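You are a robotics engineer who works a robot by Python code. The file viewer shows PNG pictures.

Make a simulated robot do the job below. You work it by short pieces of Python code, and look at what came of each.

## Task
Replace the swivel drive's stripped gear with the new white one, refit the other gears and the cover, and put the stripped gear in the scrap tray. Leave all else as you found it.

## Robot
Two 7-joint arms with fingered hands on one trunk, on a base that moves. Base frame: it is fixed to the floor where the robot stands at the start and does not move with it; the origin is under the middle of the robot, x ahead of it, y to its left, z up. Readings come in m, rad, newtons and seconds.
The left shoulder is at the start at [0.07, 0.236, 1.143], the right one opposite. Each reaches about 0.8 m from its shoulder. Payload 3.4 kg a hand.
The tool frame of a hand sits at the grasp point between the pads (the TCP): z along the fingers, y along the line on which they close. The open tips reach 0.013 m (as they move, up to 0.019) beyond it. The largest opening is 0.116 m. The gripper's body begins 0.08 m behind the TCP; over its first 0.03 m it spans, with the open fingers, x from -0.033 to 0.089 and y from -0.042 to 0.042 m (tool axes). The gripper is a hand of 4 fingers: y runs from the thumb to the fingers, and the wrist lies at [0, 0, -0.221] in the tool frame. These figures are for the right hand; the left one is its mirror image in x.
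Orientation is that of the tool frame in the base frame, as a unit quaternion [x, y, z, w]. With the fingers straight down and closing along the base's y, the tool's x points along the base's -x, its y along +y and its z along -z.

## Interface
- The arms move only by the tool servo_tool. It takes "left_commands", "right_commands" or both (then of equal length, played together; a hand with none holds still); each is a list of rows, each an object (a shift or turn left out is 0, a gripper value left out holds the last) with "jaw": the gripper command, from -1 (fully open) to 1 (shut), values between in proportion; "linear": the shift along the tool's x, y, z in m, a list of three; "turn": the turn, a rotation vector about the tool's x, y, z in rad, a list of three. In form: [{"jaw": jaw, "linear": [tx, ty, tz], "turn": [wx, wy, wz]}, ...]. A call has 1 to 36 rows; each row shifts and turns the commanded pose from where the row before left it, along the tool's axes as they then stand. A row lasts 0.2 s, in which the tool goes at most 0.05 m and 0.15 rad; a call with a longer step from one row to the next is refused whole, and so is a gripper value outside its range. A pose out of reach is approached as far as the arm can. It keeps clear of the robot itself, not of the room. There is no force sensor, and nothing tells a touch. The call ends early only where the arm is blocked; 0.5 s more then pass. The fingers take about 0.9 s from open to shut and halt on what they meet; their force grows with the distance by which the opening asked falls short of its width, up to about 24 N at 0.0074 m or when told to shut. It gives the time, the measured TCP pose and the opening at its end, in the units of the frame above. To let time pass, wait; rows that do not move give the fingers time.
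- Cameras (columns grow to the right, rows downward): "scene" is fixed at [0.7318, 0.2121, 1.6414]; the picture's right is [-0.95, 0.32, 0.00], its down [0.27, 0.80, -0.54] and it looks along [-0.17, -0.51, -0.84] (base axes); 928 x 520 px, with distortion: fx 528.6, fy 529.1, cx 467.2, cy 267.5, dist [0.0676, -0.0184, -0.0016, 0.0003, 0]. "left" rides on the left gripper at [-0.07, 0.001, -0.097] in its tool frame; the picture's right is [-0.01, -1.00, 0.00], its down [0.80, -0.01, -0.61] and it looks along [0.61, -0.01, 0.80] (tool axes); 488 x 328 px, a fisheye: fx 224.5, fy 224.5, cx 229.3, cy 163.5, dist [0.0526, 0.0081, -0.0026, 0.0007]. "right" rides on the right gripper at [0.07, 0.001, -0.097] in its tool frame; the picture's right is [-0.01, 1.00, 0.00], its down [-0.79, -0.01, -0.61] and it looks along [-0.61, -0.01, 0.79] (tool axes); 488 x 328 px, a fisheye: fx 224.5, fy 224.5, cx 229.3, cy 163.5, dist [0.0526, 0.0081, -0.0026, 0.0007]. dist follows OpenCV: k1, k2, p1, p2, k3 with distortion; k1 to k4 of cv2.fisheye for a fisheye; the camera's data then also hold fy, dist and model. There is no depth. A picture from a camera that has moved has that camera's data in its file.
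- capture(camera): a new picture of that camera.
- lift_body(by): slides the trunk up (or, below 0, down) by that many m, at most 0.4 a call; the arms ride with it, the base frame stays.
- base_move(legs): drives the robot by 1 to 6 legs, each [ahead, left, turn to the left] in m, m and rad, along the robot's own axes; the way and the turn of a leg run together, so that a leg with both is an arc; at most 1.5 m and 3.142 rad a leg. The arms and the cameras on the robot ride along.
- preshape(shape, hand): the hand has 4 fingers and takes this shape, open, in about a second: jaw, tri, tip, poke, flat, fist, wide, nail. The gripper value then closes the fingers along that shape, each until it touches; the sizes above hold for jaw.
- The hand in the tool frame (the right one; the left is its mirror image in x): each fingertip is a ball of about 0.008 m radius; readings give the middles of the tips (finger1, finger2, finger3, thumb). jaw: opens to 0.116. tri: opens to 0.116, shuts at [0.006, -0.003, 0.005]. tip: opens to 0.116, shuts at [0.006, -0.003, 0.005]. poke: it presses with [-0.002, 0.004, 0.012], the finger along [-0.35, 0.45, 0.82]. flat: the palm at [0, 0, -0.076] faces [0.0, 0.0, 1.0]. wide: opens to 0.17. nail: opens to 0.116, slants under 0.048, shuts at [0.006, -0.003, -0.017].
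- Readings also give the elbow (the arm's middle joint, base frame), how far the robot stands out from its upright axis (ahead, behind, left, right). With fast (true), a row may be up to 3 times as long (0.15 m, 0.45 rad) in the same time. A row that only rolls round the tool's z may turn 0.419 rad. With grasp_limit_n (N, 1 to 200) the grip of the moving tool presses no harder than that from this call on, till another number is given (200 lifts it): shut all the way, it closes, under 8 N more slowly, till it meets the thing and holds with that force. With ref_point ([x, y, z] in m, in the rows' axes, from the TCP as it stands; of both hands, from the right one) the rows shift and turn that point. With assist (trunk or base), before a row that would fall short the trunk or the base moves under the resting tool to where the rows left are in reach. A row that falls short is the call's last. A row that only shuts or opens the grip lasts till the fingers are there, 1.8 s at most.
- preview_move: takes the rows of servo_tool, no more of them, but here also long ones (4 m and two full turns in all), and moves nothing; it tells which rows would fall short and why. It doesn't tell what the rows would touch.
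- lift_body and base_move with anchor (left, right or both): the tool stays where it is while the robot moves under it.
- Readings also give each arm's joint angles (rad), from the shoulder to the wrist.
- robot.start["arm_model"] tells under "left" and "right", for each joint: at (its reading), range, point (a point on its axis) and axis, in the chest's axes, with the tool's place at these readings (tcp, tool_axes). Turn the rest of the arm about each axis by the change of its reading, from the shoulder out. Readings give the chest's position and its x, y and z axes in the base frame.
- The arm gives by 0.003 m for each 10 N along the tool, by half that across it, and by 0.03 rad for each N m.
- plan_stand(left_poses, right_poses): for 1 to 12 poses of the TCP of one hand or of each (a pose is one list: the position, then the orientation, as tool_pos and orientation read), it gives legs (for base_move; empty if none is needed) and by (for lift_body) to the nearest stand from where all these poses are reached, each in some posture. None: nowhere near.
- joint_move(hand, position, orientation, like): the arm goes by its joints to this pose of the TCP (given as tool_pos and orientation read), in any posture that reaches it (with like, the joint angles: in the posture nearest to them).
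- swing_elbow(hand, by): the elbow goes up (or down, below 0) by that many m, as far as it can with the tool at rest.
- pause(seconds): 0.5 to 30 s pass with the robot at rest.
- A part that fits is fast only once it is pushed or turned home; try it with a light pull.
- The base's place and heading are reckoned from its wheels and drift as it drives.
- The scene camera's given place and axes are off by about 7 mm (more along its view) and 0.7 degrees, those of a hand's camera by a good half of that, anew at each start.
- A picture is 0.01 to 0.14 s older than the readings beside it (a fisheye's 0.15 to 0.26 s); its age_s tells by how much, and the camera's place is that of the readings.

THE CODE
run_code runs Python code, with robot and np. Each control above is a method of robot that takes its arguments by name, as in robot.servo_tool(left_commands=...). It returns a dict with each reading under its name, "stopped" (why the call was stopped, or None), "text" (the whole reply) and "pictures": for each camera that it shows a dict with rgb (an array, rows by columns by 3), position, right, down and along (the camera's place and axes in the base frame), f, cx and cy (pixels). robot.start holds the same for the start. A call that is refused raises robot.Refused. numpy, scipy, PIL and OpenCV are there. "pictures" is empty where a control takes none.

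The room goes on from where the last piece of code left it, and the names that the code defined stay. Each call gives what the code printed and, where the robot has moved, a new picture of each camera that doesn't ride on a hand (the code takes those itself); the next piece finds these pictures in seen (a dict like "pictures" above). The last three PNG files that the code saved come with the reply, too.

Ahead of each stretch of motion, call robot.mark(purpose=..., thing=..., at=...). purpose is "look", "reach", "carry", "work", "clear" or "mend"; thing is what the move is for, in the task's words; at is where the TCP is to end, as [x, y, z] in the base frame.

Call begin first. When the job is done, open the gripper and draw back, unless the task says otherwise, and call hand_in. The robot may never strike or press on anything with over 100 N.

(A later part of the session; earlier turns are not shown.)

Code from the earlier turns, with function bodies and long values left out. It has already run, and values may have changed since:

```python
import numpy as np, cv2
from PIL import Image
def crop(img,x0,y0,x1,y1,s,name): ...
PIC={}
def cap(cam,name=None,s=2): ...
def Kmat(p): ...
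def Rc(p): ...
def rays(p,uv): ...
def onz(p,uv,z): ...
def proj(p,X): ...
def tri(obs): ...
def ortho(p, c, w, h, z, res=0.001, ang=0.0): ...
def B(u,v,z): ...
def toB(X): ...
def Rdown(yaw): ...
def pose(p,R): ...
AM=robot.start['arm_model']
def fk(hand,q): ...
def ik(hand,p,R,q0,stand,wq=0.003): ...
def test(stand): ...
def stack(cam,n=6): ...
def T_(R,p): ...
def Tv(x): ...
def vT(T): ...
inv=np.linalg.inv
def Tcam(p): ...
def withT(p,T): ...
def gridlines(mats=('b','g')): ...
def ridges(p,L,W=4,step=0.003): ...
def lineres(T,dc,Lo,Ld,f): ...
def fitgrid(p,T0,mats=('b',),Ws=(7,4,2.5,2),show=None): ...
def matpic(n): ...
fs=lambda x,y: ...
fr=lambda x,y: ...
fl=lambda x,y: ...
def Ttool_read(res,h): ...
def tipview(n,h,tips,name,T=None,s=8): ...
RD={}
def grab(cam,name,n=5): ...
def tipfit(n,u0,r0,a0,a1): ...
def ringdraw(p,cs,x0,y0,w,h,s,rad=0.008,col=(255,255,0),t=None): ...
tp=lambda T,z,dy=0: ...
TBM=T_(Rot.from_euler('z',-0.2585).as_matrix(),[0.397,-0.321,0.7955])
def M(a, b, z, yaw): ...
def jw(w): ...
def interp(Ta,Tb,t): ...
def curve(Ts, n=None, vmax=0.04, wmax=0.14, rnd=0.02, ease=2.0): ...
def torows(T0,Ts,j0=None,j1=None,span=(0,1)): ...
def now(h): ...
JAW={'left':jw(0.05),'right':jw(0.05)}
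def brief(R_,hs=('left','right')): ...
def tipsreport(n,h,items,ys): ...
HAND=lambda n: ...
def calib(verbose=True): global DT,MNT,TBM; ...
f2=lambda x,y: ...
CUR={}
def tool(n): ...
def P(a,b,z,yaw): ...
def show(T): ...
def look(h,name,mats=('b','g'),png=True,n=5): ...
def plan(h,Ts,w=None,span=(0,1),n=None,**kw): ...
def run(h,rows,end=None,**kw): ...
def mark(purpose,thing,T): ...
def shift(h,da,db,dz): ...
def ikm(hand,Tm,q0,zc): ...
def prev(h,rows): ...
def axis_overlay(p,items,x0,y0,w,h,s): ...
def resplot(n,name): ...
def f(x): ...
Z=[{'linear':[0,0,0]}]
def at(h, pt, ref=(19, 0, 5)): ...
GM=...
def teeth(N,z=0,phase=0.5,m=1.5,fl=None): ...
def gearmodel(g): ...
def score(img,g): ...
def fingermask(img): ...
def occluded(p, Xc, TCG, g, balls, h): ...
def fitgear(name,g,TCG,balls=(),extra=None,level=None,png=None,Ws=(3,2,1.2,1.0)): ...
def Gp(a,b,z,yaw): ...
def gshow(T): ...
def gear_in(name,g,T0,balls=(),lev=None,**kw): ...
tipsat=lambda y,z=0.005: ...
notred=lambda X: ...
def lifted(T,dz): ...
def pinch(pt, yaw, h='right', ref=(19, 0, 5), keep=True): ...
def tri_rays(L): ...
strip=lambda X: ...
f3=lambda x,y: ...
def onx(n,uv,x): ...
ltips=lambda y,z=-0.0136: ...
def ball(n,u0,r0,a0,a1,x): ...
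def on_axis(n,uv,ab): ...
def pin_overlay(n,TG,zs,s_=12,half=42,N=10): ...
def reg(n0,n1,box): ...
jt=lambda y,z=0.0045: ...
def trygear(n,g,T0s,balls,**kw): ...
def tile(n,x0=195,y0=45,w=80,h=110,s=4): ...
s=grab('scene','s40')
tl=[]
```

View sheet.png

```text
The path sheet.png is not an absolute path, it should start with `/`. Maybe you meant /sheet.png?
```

```python
import os
print(os.getcwd())
Image.fromarray(np.vstack([np.hstack(tl[k:k+6]) for k in (0,6,12)])).save('sheet2.png')
for n in ['l16','l17','l18','l19','l20','l21']:
    try: trygear(n,'beige',[Gp(86.3,-145.8,z,0) for z in (37.2,39,41,43,45)],jt(0.016),extra=strip,lev=3)
    except Exception as e: print(n,e)
for h in ('left','right'): print(h,AM[h])
```

```text
/workdir/runs/start0
l16 beige pos [  86.16 -145.96   36.49] yaw -0.30 lean(a,b) -0.31 -0.41 (80, 0.2, array([0.28, 0.11])) in tool [-18.46   0.83  15.21]
l17 beige pos [  86.21 -145.71   42.52] yaw 0.10 lean(a,b) -3.02 1.52 (78, 0.19, array([0.31, 0.12])) in tool [-18.16   0.4   16.02]
l18 beige pos [  86.2  -145.91   41.59] yaw 0.33 lean(a,b) -4.08 -0.33 (61, 0.23, array([0.17, 0.18])) in tool [-17.68   0.47  19.01]
l19 beige pos [  86.15 -145.71   42.62] yaw 0.36 lean(a,b) -2.75 0.07 (77, 0.23, array([0.32, 0.15])) in tool [-18.23   0.35  18.27]
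l20 beige pos [  86.12 -145.5    43.02] yaw 0.24 lean(a,b) -3.19 -0.03 (65, 0.22, array([0.37, 0.2 ])) in tool [-18.48   0.37  18.03]
l21 beige pos [  86.07 -145.75   36.92] yaw -1.14 lean(a,b) -0.05 -0.27 (52, 0.16, array([0.36, 0.07])) in tool [-18.67   0.11  18.39]
left {'at': [1.41005, 0.22724, -1.23569, 1.70379, -1.69384, 1.88426, -0.13998], 'range': [[-1.15192, 2.96706], [-0.40143, 2.56563], [-2.56563, 2.56563], [0.03491, 2.51327], [-2.86234, 2.86234], [-2.00713, 2.00713], [-3.00197, 3.00197]], 'point': [[0.0679, 0.1707, 0.0], [0.0679, 0.2376, -0.0001], [0.1468, 0.2561, -0.0128], [0.3385, 0.2728, -0.034], [0.3797, 0.1843, -0.0071], [0.407, -0.01, 0.0569], [0.4071, -0.0101, 0.0019]], 'axis': [[0.0, -1.0, 0.0013], [0.1582, 0.0013, 0.9874], [-0.962, -0.225, 0.1545], [-0.0763, -0.3217, -0.9438], [-0.1322, 0.9414, -0.3102], [0.9902, 0.1399, 0.0024], [-0.0027, 0.0016, 1.0]], 'slides': [False, False, False, False, False, False, False], 'tcp': [0.4076, -0.0104, -0.1645], 'tool_axes': [[-1.0, -0.0005, -0.0027], [-0.0005, 1.0, -0.0016], [0.0027, -0.0016, -1.0]]}
right {'at': [0.6257, 2.29965, -0.64071, 2.41571, 2.0553, -1.23185, -1.25472], 'range': [[-1.15192, 2.96706], [-0.40143, 2.56563], [-2.56563, 2.56563], [0.03491, 2.51327], [-2.86234, 2.86234], [-2.00713, 2.00713], [-3.00197, 3.00197]], 'point': [[0.0679, -0.1677, 0.0004], [0.0679, -0.2346, 0.0005], [0.0358, -0.2957, 0.0448], [-0.0129, -0.4498, 0.1514], [0.0863, -0.444, 0.1319], [0.2714, -0.3835, 0.0637], [0.2715, -0.3836, 0.0087]], 'axis': [[0.0, -1.0, 0.0013], [-0.8095, -0.0008, -0.5871], [-0.391, -0.7452, 0.5401], [0.1327, 0.535, 0.8343], [0.897, 0.2932, -0.3307], [0.3112, -0.9503, 0.0017], [0.0023, -0.001, -1.0]], 'slides': [False, False, False, False, False, False, False], 'tcp': [0.2719, -0.3837, -0.1577], 'tool_axes':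 [[-1.0, -0.0005, -0.0023], [-0.0005, 1.0, -0.001], [0.0023, -0.001, -1.0]]}
at 75 s; pictures: none, as the robot has not moved
```

View /workdir/runs/start0/sheet2.png

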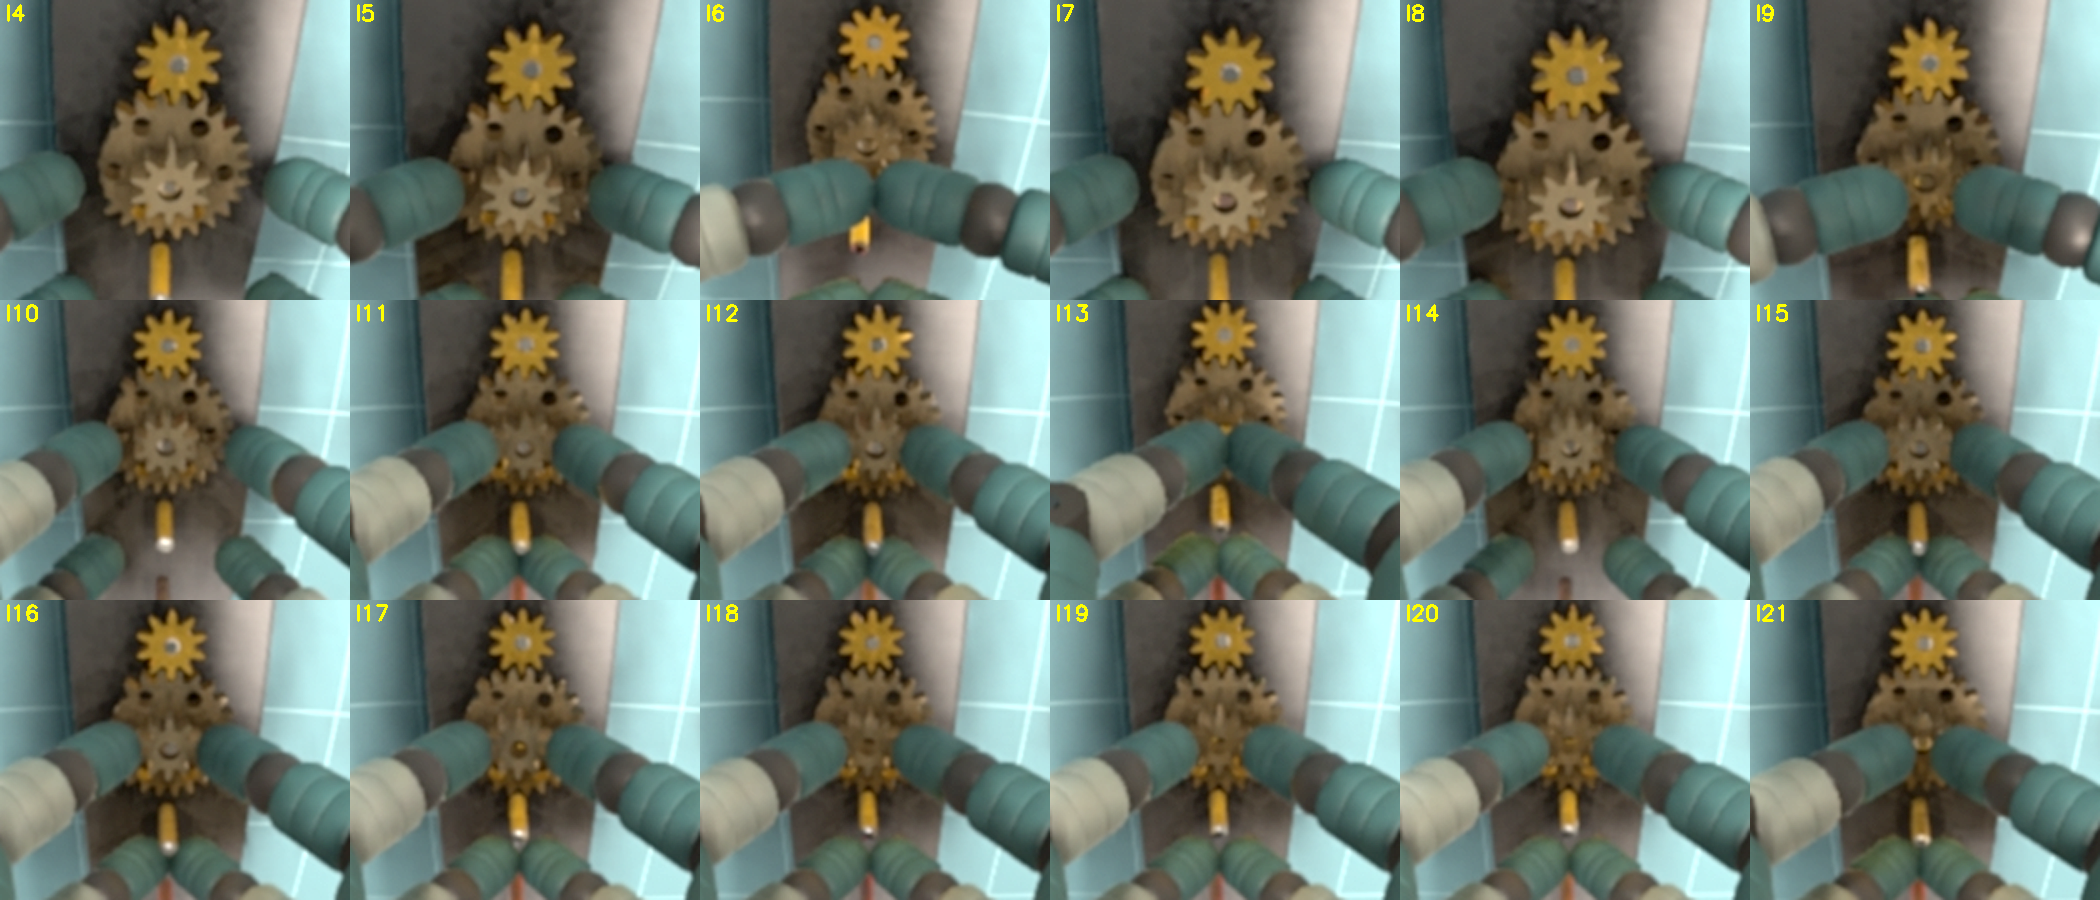

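```python
def fingerplane(n,x=-0.019,res=0.0001,yr=(-0.075,0.075),zr=(-0.07,0.025)):
    h=HAND(n); Tc=inv(MNT[h]) if False else None
    Tt=tool(n); p=matpic(n)
    yy,zz=np.meshgrid(np.arange(yr[1],yr[0],-res),np.arange(zr[0],zr[1],res))
    X=np.stack([np.full_like(yy,x),yy,zz],-1).reshape(-1,3)@Tt[:3,:3].T+Tt[:3,3]
    uv=proj(p,X).reshape(*yy.shape,2).astype(np.float32)
    im=cv2.remap(p['rgb'],uv[...,0],uv[...,1],cv2.INTER_CUBIC).astype(float); im=np.clip(255*(im/150)**0.8,0,255).astype(np.uint8).copy()
    for y in np.arange(-70,71,10):
        j=int((yr[1]-y/1000)/res); cv2.line(im,(j,0),(j,im.shape[0]),(255,255,0) if y==0 else (90,90,200),1); cv2.putText(im,str(y),(j+2,15),0,0.5,(255,255,0),1)
    for z in np.arange(-60,21,10):
        i=int((z/1000-zr[0])/res); cv2.line(im,(0,i),(im.shape[1],i),(255,255,0) if z==0 else (90,90,200),1); cv2.putText(im,str(z),(2,i-2),0,0.5,(255,255,0),1)
    cv2.putText(im,n,(60,50),0,1.2,(255,255,0),2)
    return im
ims=[fingerplane(n,res=0.00015) for n in ('l8','l9','l6','l16')]
Image.fromarray(np.vstack([np.hstack(ims[:2]),np.hstack(ims[2:])])).save('fp.png')
```

```text
at 75 s; pictures: fp.png
```

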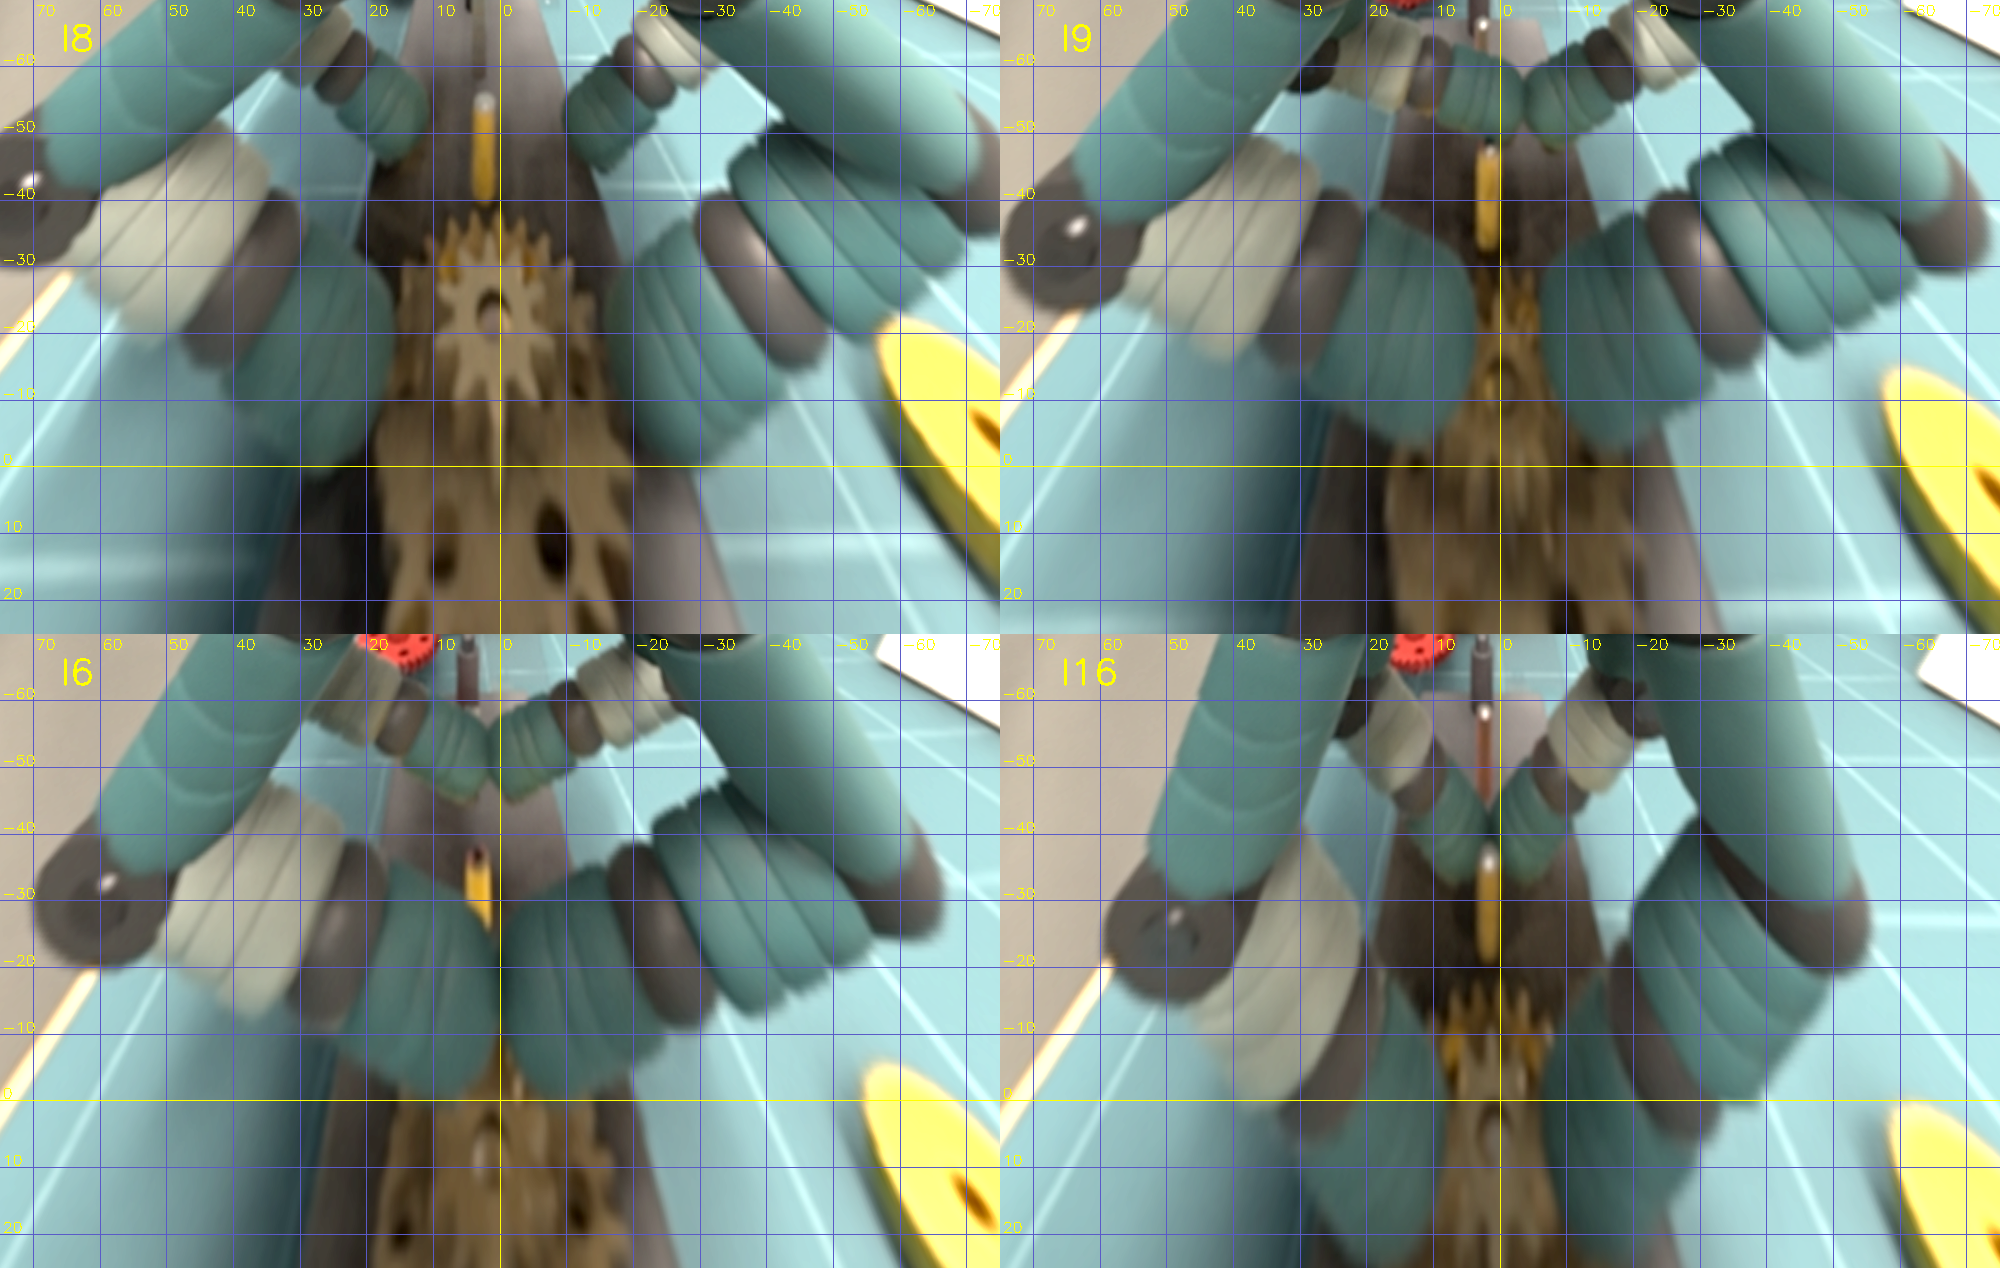

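```python
G1=at('left',(86.3,-145.85,37.2+8.8+4),ref=(-19,0,-20))
print(show(G1))
mark('mend','stripped gear',G1)
# unload and lift clear: the aim stands 5.5 mm under the measured pose
up_=[{'linear':[0,0,-0.004]},{'linear':[0,0,-0.005],'jaw':jw(0.02)},{'linear':[0,0,-0.003]}]
R_=run('left',up_,grasp_limit_n=5)
R_=robot.preshape(shape='nail',hand='left'); JAW['left']=-1.0; brief(R_,('left',))
look('left','l41')
gear_in('l41','beige',Gp(86.2,-145.8,37.2,0),(),lev=0.5,extra=strip)
```

```text
pos [  86.35 -164.75   29.91] yaw 89.67 tilt(a,b) 0.45 0.28
t 75.8 stopped None
left tcp(mat mm) [  84.  -162.9   61.6] w 0.0188 q [1.382, -0.286, -1.55, 1.089, -1.773, 1.555, 1.747] elbow [0.1245 0.1165 1.0962]
   tips [[-0.0193, 0.0175, 0.0052], [0.0193, 0.0175, 0.0054], [0.02, -0.0165, 0.0051], [-0.0181, -0.0174, 0.0048]]
t 76.7 stopped None
left tcp(mat mm) [  84.2 -163.    61.5] w 0.1157 q [1.382, -0.286, -1.55, 1.089, -1.773, 1.555, 1.747] elbow [0.1245 0.1165 1.0962]
   tips [[-0.0188, 0.0641, 0.0039], [0.0184, 0.0638, 0.0053], [0.0185, -0.0638, 0.0047], [-0.018, -0.0652, 0.0044]]
l41 n 366 rms 0.20 | grid pos [  85.79 -164.14   61.63] yaw 89.77 tilt(a,b) 0.35 0.07 | reading pos [  84.98 -163.95   61.83] yaw 89.88 tilt(a,b) 0.40 0.10
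l41 beige pos [  86.18 -145.88   36.78] yaw -1.18 lean(a,b) 0.16 -0.20 (146, 0.17, array([0.35, 0.11]))
at 77 s; pictures: scene, l41.png
```

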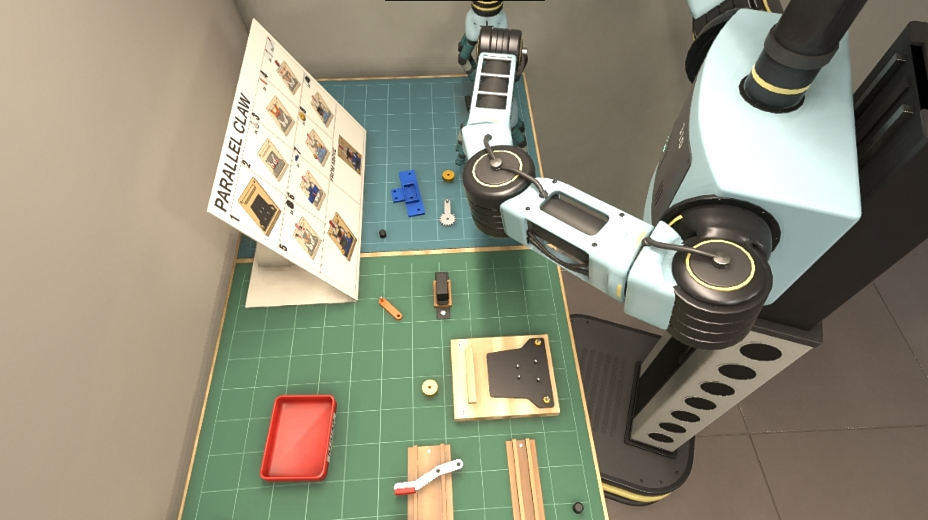

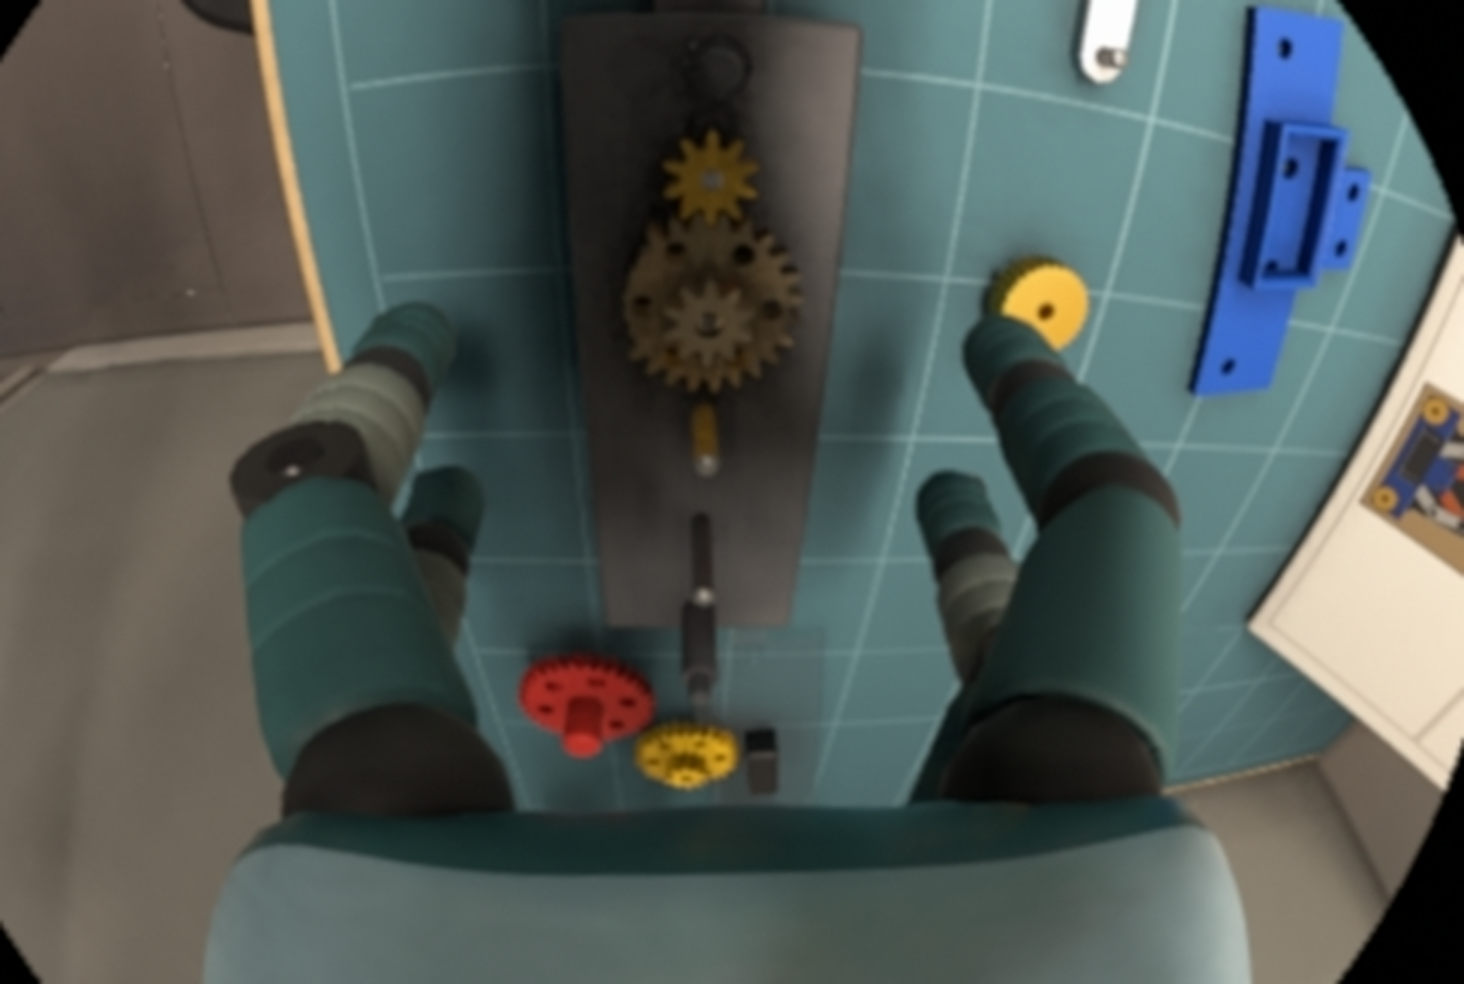

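```python
G1=at('left',(86.25,-145.85,37.2+8.8+4),ref=(-19,0,-20))
mark('reach','stripped gear',G1)
Ts=[lifted(G1,dz) for dz in (31,29,26,21,15,9,4,1,0)]
rows=torows(CUR['left'],Ts,JAW['left'],jw(0.023),(0,0.45))+Z*2
print(len(rows)); 
if prev('left',rows):
    R_=run('left',rows,grasp_limit_n=200)
    look('left','l42')
    gear_in('l42','beige',Gp(86.2,-145.8,37.2,0),jt(0.0195,-0.02),lev=0.5,extra=strip)
```

```text
11
preview: every row is in reach
t 79.4 stopped None
left tcp(mat mm) [  85.1 -164.4   30.4] w 0.0227 q [1.332, -0.298, -1.595, 1.045, -1.801, 1.499, 1.728] elbow [0.1222 0.1168 1.0839]
   tips [[-0.0193, 0.0192, -0.0171], [0.0189, 0.0195, -0.0174], [0.0197, -0.0202, -0.0172], [-0.0196, -0.0207, -0.0176]]
l42 n 268 rms 0.14 | grid pos [  86.37 -164.72   30.17] yaw 89.76 tilt(a,b) 0.36 0.06 | reading pos [  84.95 -163.13   31.19] yaw 89.79 tilt(a,b) 0.32 0.13
l42 beige pos [  86.14 -145.87   36.73] yaw -1.14 lean(a,b) 0.13 -0.37 (93, 0.19, array([0.26, 0.05]))
at 79 s; pictures: scene, l42.png
```

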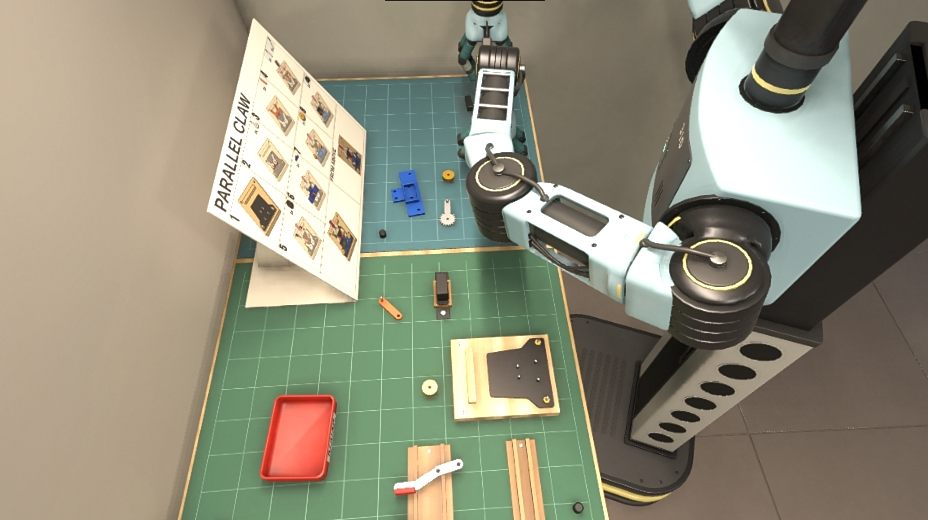

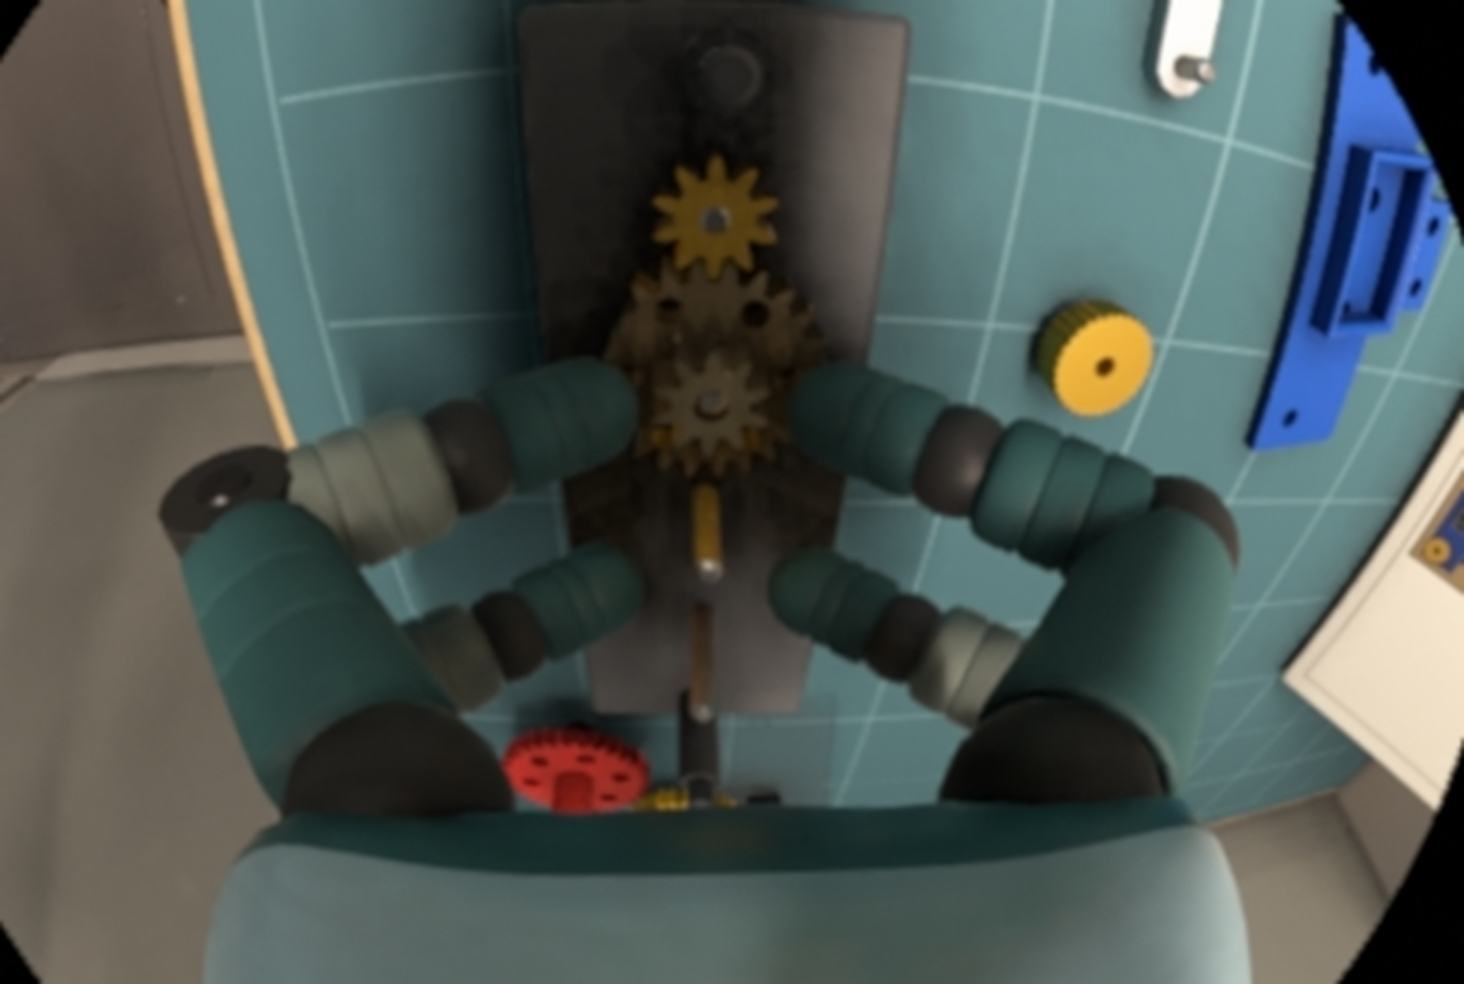

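```python
rows=torows(CUR['left'],[shift('left',0,0,-2.0),shift('left',0,0,-3.3)])+Z
R_=run('left',rows)
look('left','l43',png=False)
R_=run('left',[{'jaw':1.0}],grasp_limit_n=5)
look('left','l44')
g=trygear('l44','beige',[Gp(86.2,-145.8,z,-1) for z in (37,38.5)],jt(0.015,-0.017),extra=strip,lev=3)
```

```text
t 80.1 stopped None
left tcp(mat mm) [  86.5 -164.3   27.4] w 0.0231 q [1.328, -0.304, -1.599, 1.035, -1.803, 1.496, 1.723] elbow [0.122  0.1155 1.0848]
   tips [[-0.0184, 0.0198, -0.0168], [0.0189, 0.0195, -0.0174], [0.0197, -0.0202, -0.0172], [-0.0189, -0.0198, -0.0179]]
l43 n 256 rms 0.17 | grid pos [  86.6  -165.18   27.82] yaw 89.74 tilt(a,b) 0.41 0.18 | reading pos [  85.46 -164.99   27.99] yaw 89.70 tilt(a,b) 0.45 0.14
t 81.2 stopped None
left tcp(mat mm) [  86.2 -164.4   27.3] w 0.0126 q [1.328, -0.305, -1.599, 1.031, -1.803, 1.496, 1.723] elbow [0.1187 0.1167 1.0819]
   tips [[-0.0187, 0.0183, -0.0169], [0.0185, 0.0098, -0.0164], [0.0185, -0.01, -0.0182], [-0.019, -0.0162, -0.0175]]
l44 n 245 rms 0.17 | grid pos [  86.39 -165.25   28.13] yaw 89.74 tilt(a,b) 0.38 0.15 | reading pos [  85.18 -165.12   28.16] yaw 89.71 tilt(a,b) 0.44 0.16
l44 beige pos [  86.16 -145.61   37.52] yaw -1.40 lean(a,b) 0.85 -0.54 (82, 0.2, array([ 0.18, -0.02])) in tool [-19.66   0.25  -9.34]
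at 81 s; pictures: scene, l44.png
```

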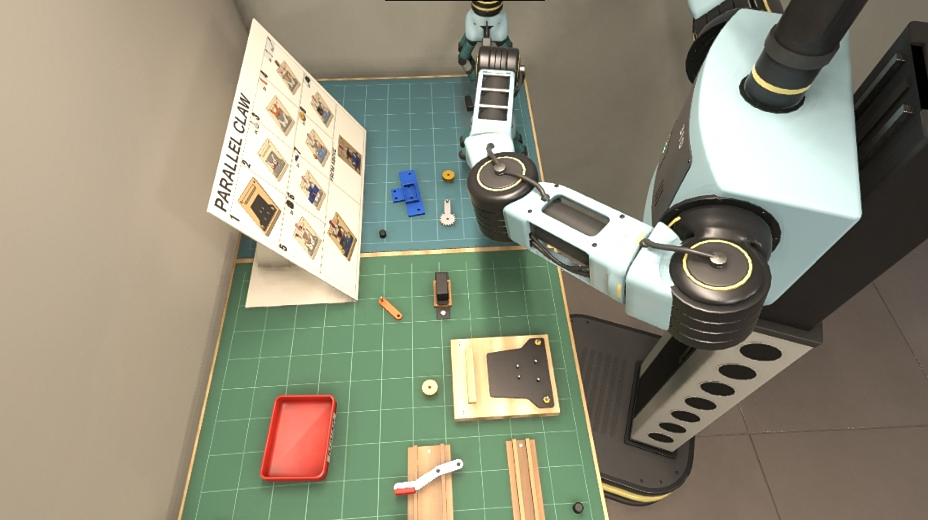

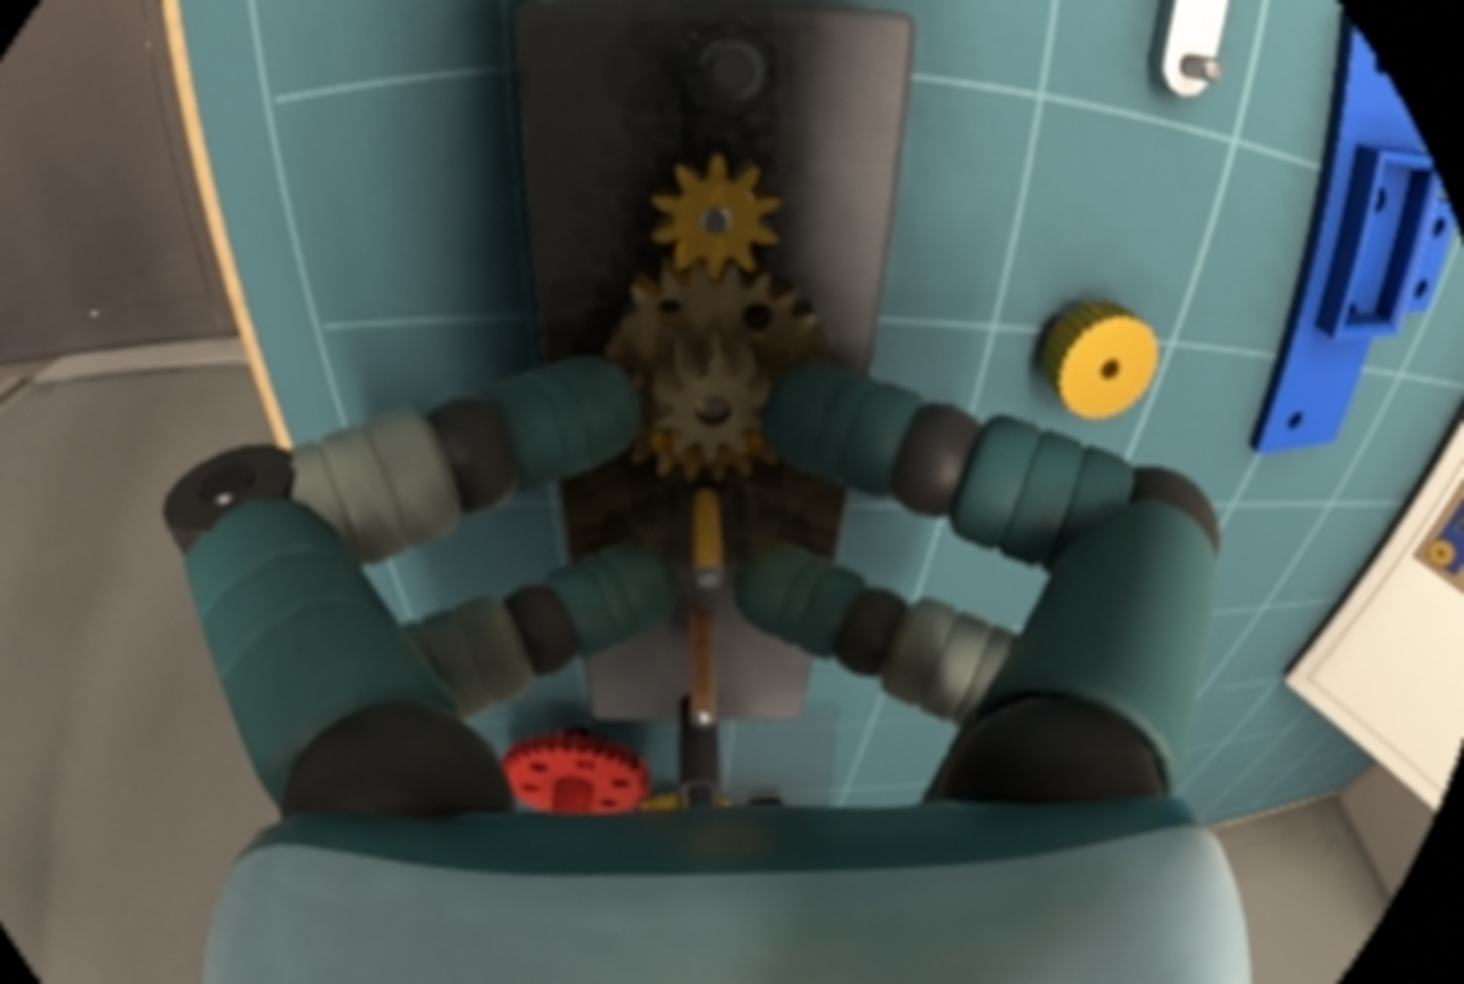

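```python
rows=torows(CUR['left'],[shift('left',0,0.3,1.5)])+Z*2
R_=run('left',rows)
look('left','l45')
g=trygear('l45','beige',[Gp(86.2,-145.8,z,-1) for z in (37,38.5)],jt(0.016,-0.017),extra=strip,lev=3)
```

```text
t 82.1 stopped None
left tcp(mat mm) [  86.5 -164.1   27.5] w 0.0111 q [1.328, -0.3, -1.599, 1.04, -1.803, 1.496, 1.726] elbow [0.1225 0.1175 1.0828]
   tips [[-0.0187, 0.0183, -0.0169], [0.0185, 0.0065, -0.0192], [0.0189, -0.0067, -0.0191], [-0.0199, -0.0155, -0.0175]]
l45 n 269 rms 0.16 | grid pos [  86.45 -165.02   27.81] yaw 89.79 tilt(a,b) 0.38 0.16 | reading pos [  85.4  -164.72   28.27] yaw 89.78 tilt(a,b) 0.42 0.07
l45 beige pos [  86.44 -145.68   37.23] yaw -1.88 lean(a,b) 0.15 0.15 (80, 0.21, array([ 0.19, -0.07])) in tool [-19.37   0.02  -9.36]
at 82 s; pictures: scene, l45.png
```

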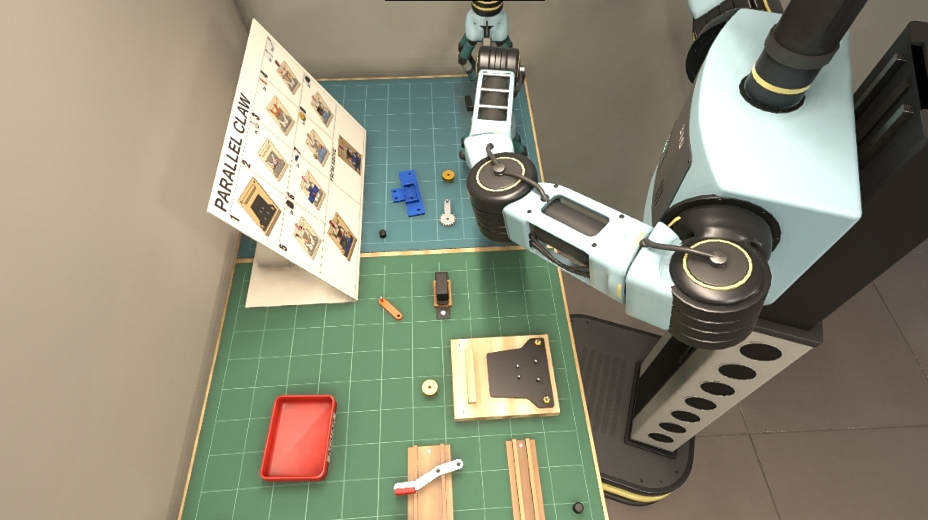

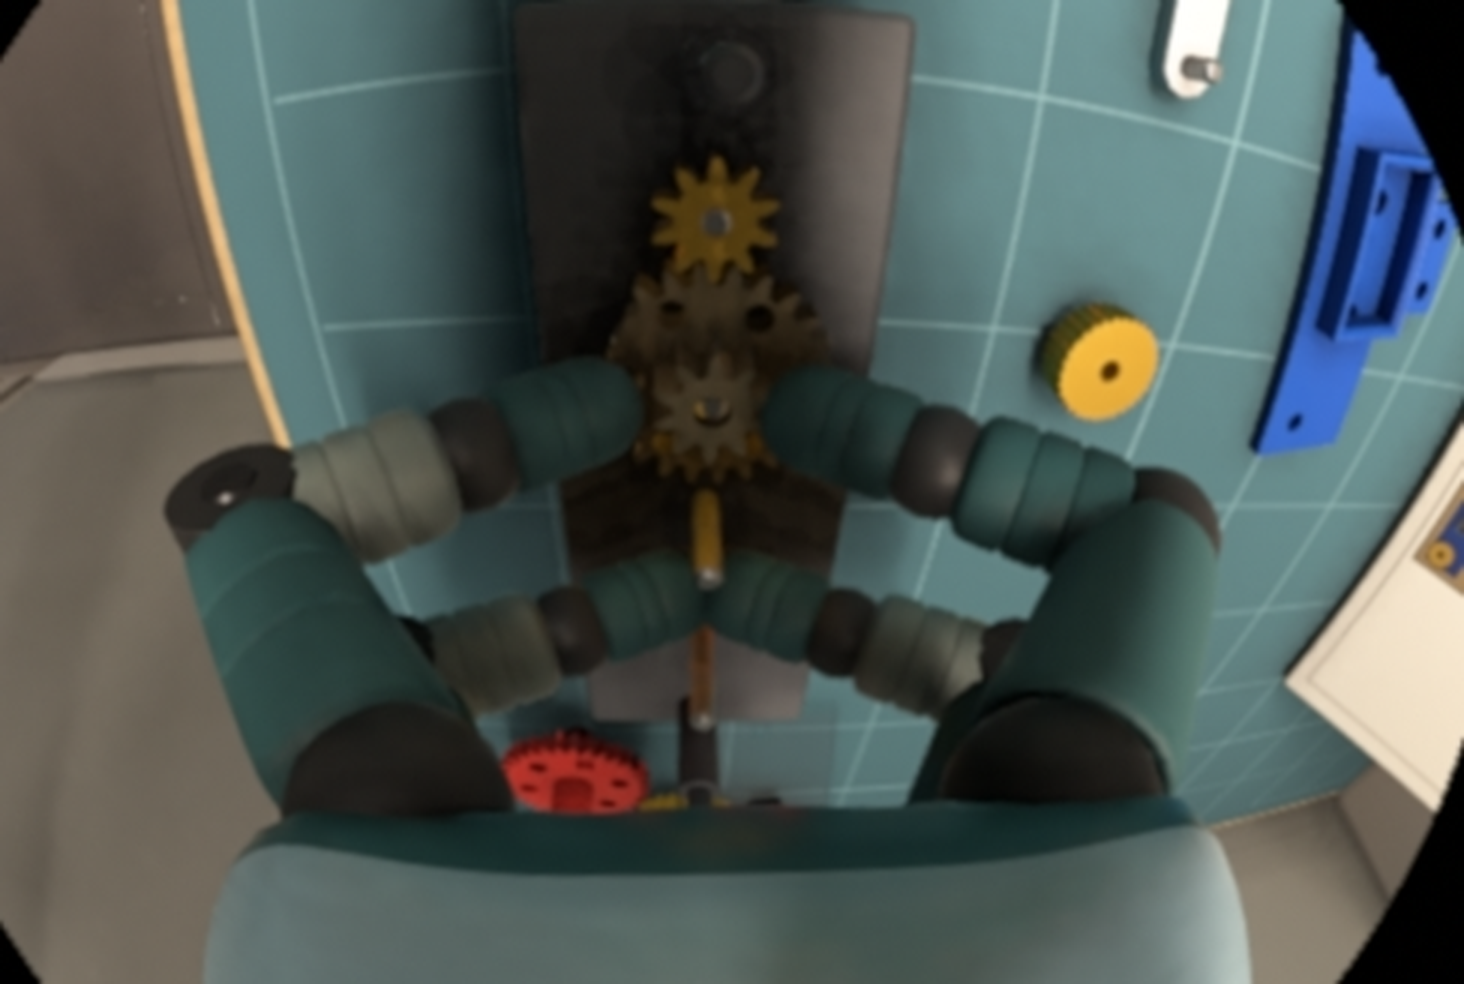

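```python
rows=torows(CUR['left'],[shift('left',0,0.2,1.6)])+Z*2
R_=run('left',rows)
look('left','l46')
g=trygear('l46','beige',[Gp(86.2,-145.8,z,-1) for z in (37,38.5)],jt(0.016,-0.017),extra=strip,lev=3)
```

```text
t 82.8 stopped None
left tcp(mat mm) [  86.3 -163.6   28.8] w 0.011 q [1.33, -0.297, -1.597, 1.044, -1.801, 1.497, 1.728] elbow [0.123  0.1154 1.0845]
   tips [[-0.0187, 0.0183, -0.0169], [0.0185, 0.0065, -0.0192], [0.0189, -0.0067, -0.0191], [-0.0199, -0.0155, -0.0175]]
l46 n 271 rms 0.15 | grid pos [  86.61 -164.82   28.73] yaw 89.85 tilt(a,b) 0.37 0.04 | reading pos [  86.24 -164.03   27.99] yaw 89.87 tilt(a,b) 0.41 0.06
l46 beige pos [  86.48 -145.79   37.66] yaw -1.82 lean(a,b) 0.19 0.89 (74, 0.18, array([-0.01,  0.05])) in tool [-19.04   0.13  -8.91]
at 83 s; pictures: scene, l46.png
```

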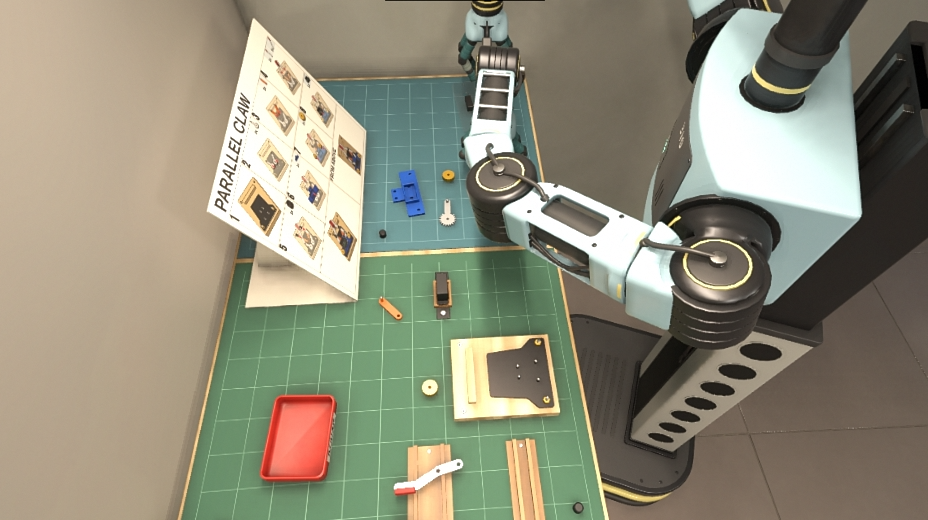

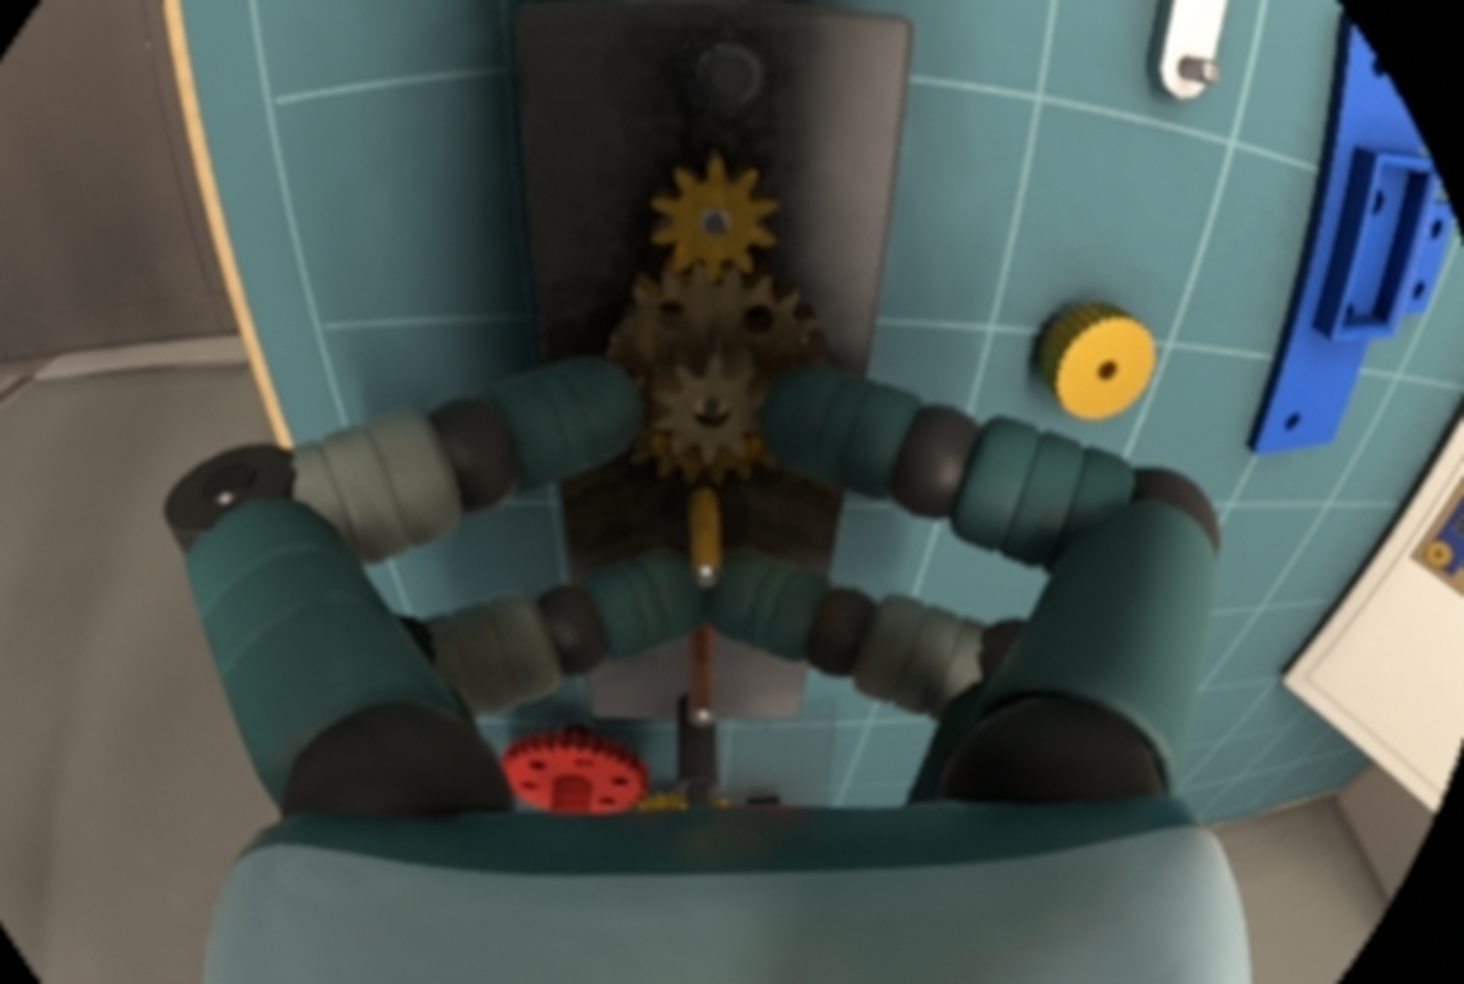

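```python
mark('carry','stripped gear',shift('left',0,0,25))
rows=torows(CUR['left'],[shift('left',0,0,3),shift('left',0,0,7)])+Z*2
R_=run('left',rows)
look('left','l47')
g=trygear('l47','beige',[Gp(86.2,-145.8,z,-1) for z in (37,39,41,43,45)],jt(0.016,-0.017),extra=strip,lev=3)
```

```text
t 83.7 stopped None
left tcp(mat mm) [  86.3 -163.1   36.1] w 0.0106 q [1.342, -0.295, -1.587, 1.056, -1.794, 1.51, 1.733] elbow [0.1236 0.1184 1.0893]
   tips [[-0.0187, 0.0183, -0.0169], [0.0185, 0.0065, -0.0192], [0.0189, -0.0067, -0.0191], [-0.0199, -0.0155, -0.0175]]
l47 n 262 rms 0.15 | grid pos [  86.37 -164.67   35.82] yaw 89.79 tilt(a,b) 0.37 -0.04 | reading pos [  85.38 -164.43   35.78] yaw 89.82 tilt(a,b) 0.43 0.06
l47 beige pos [  86.61 -145.4    45.06] yaw -2.30 lean(a,b) 1.34 0.39 (84, 0.2, array([0.13, 0.  ])) in tool [-19.27  -0.23  -9.25]
at 84 s; pictures: scene, l47.png
```

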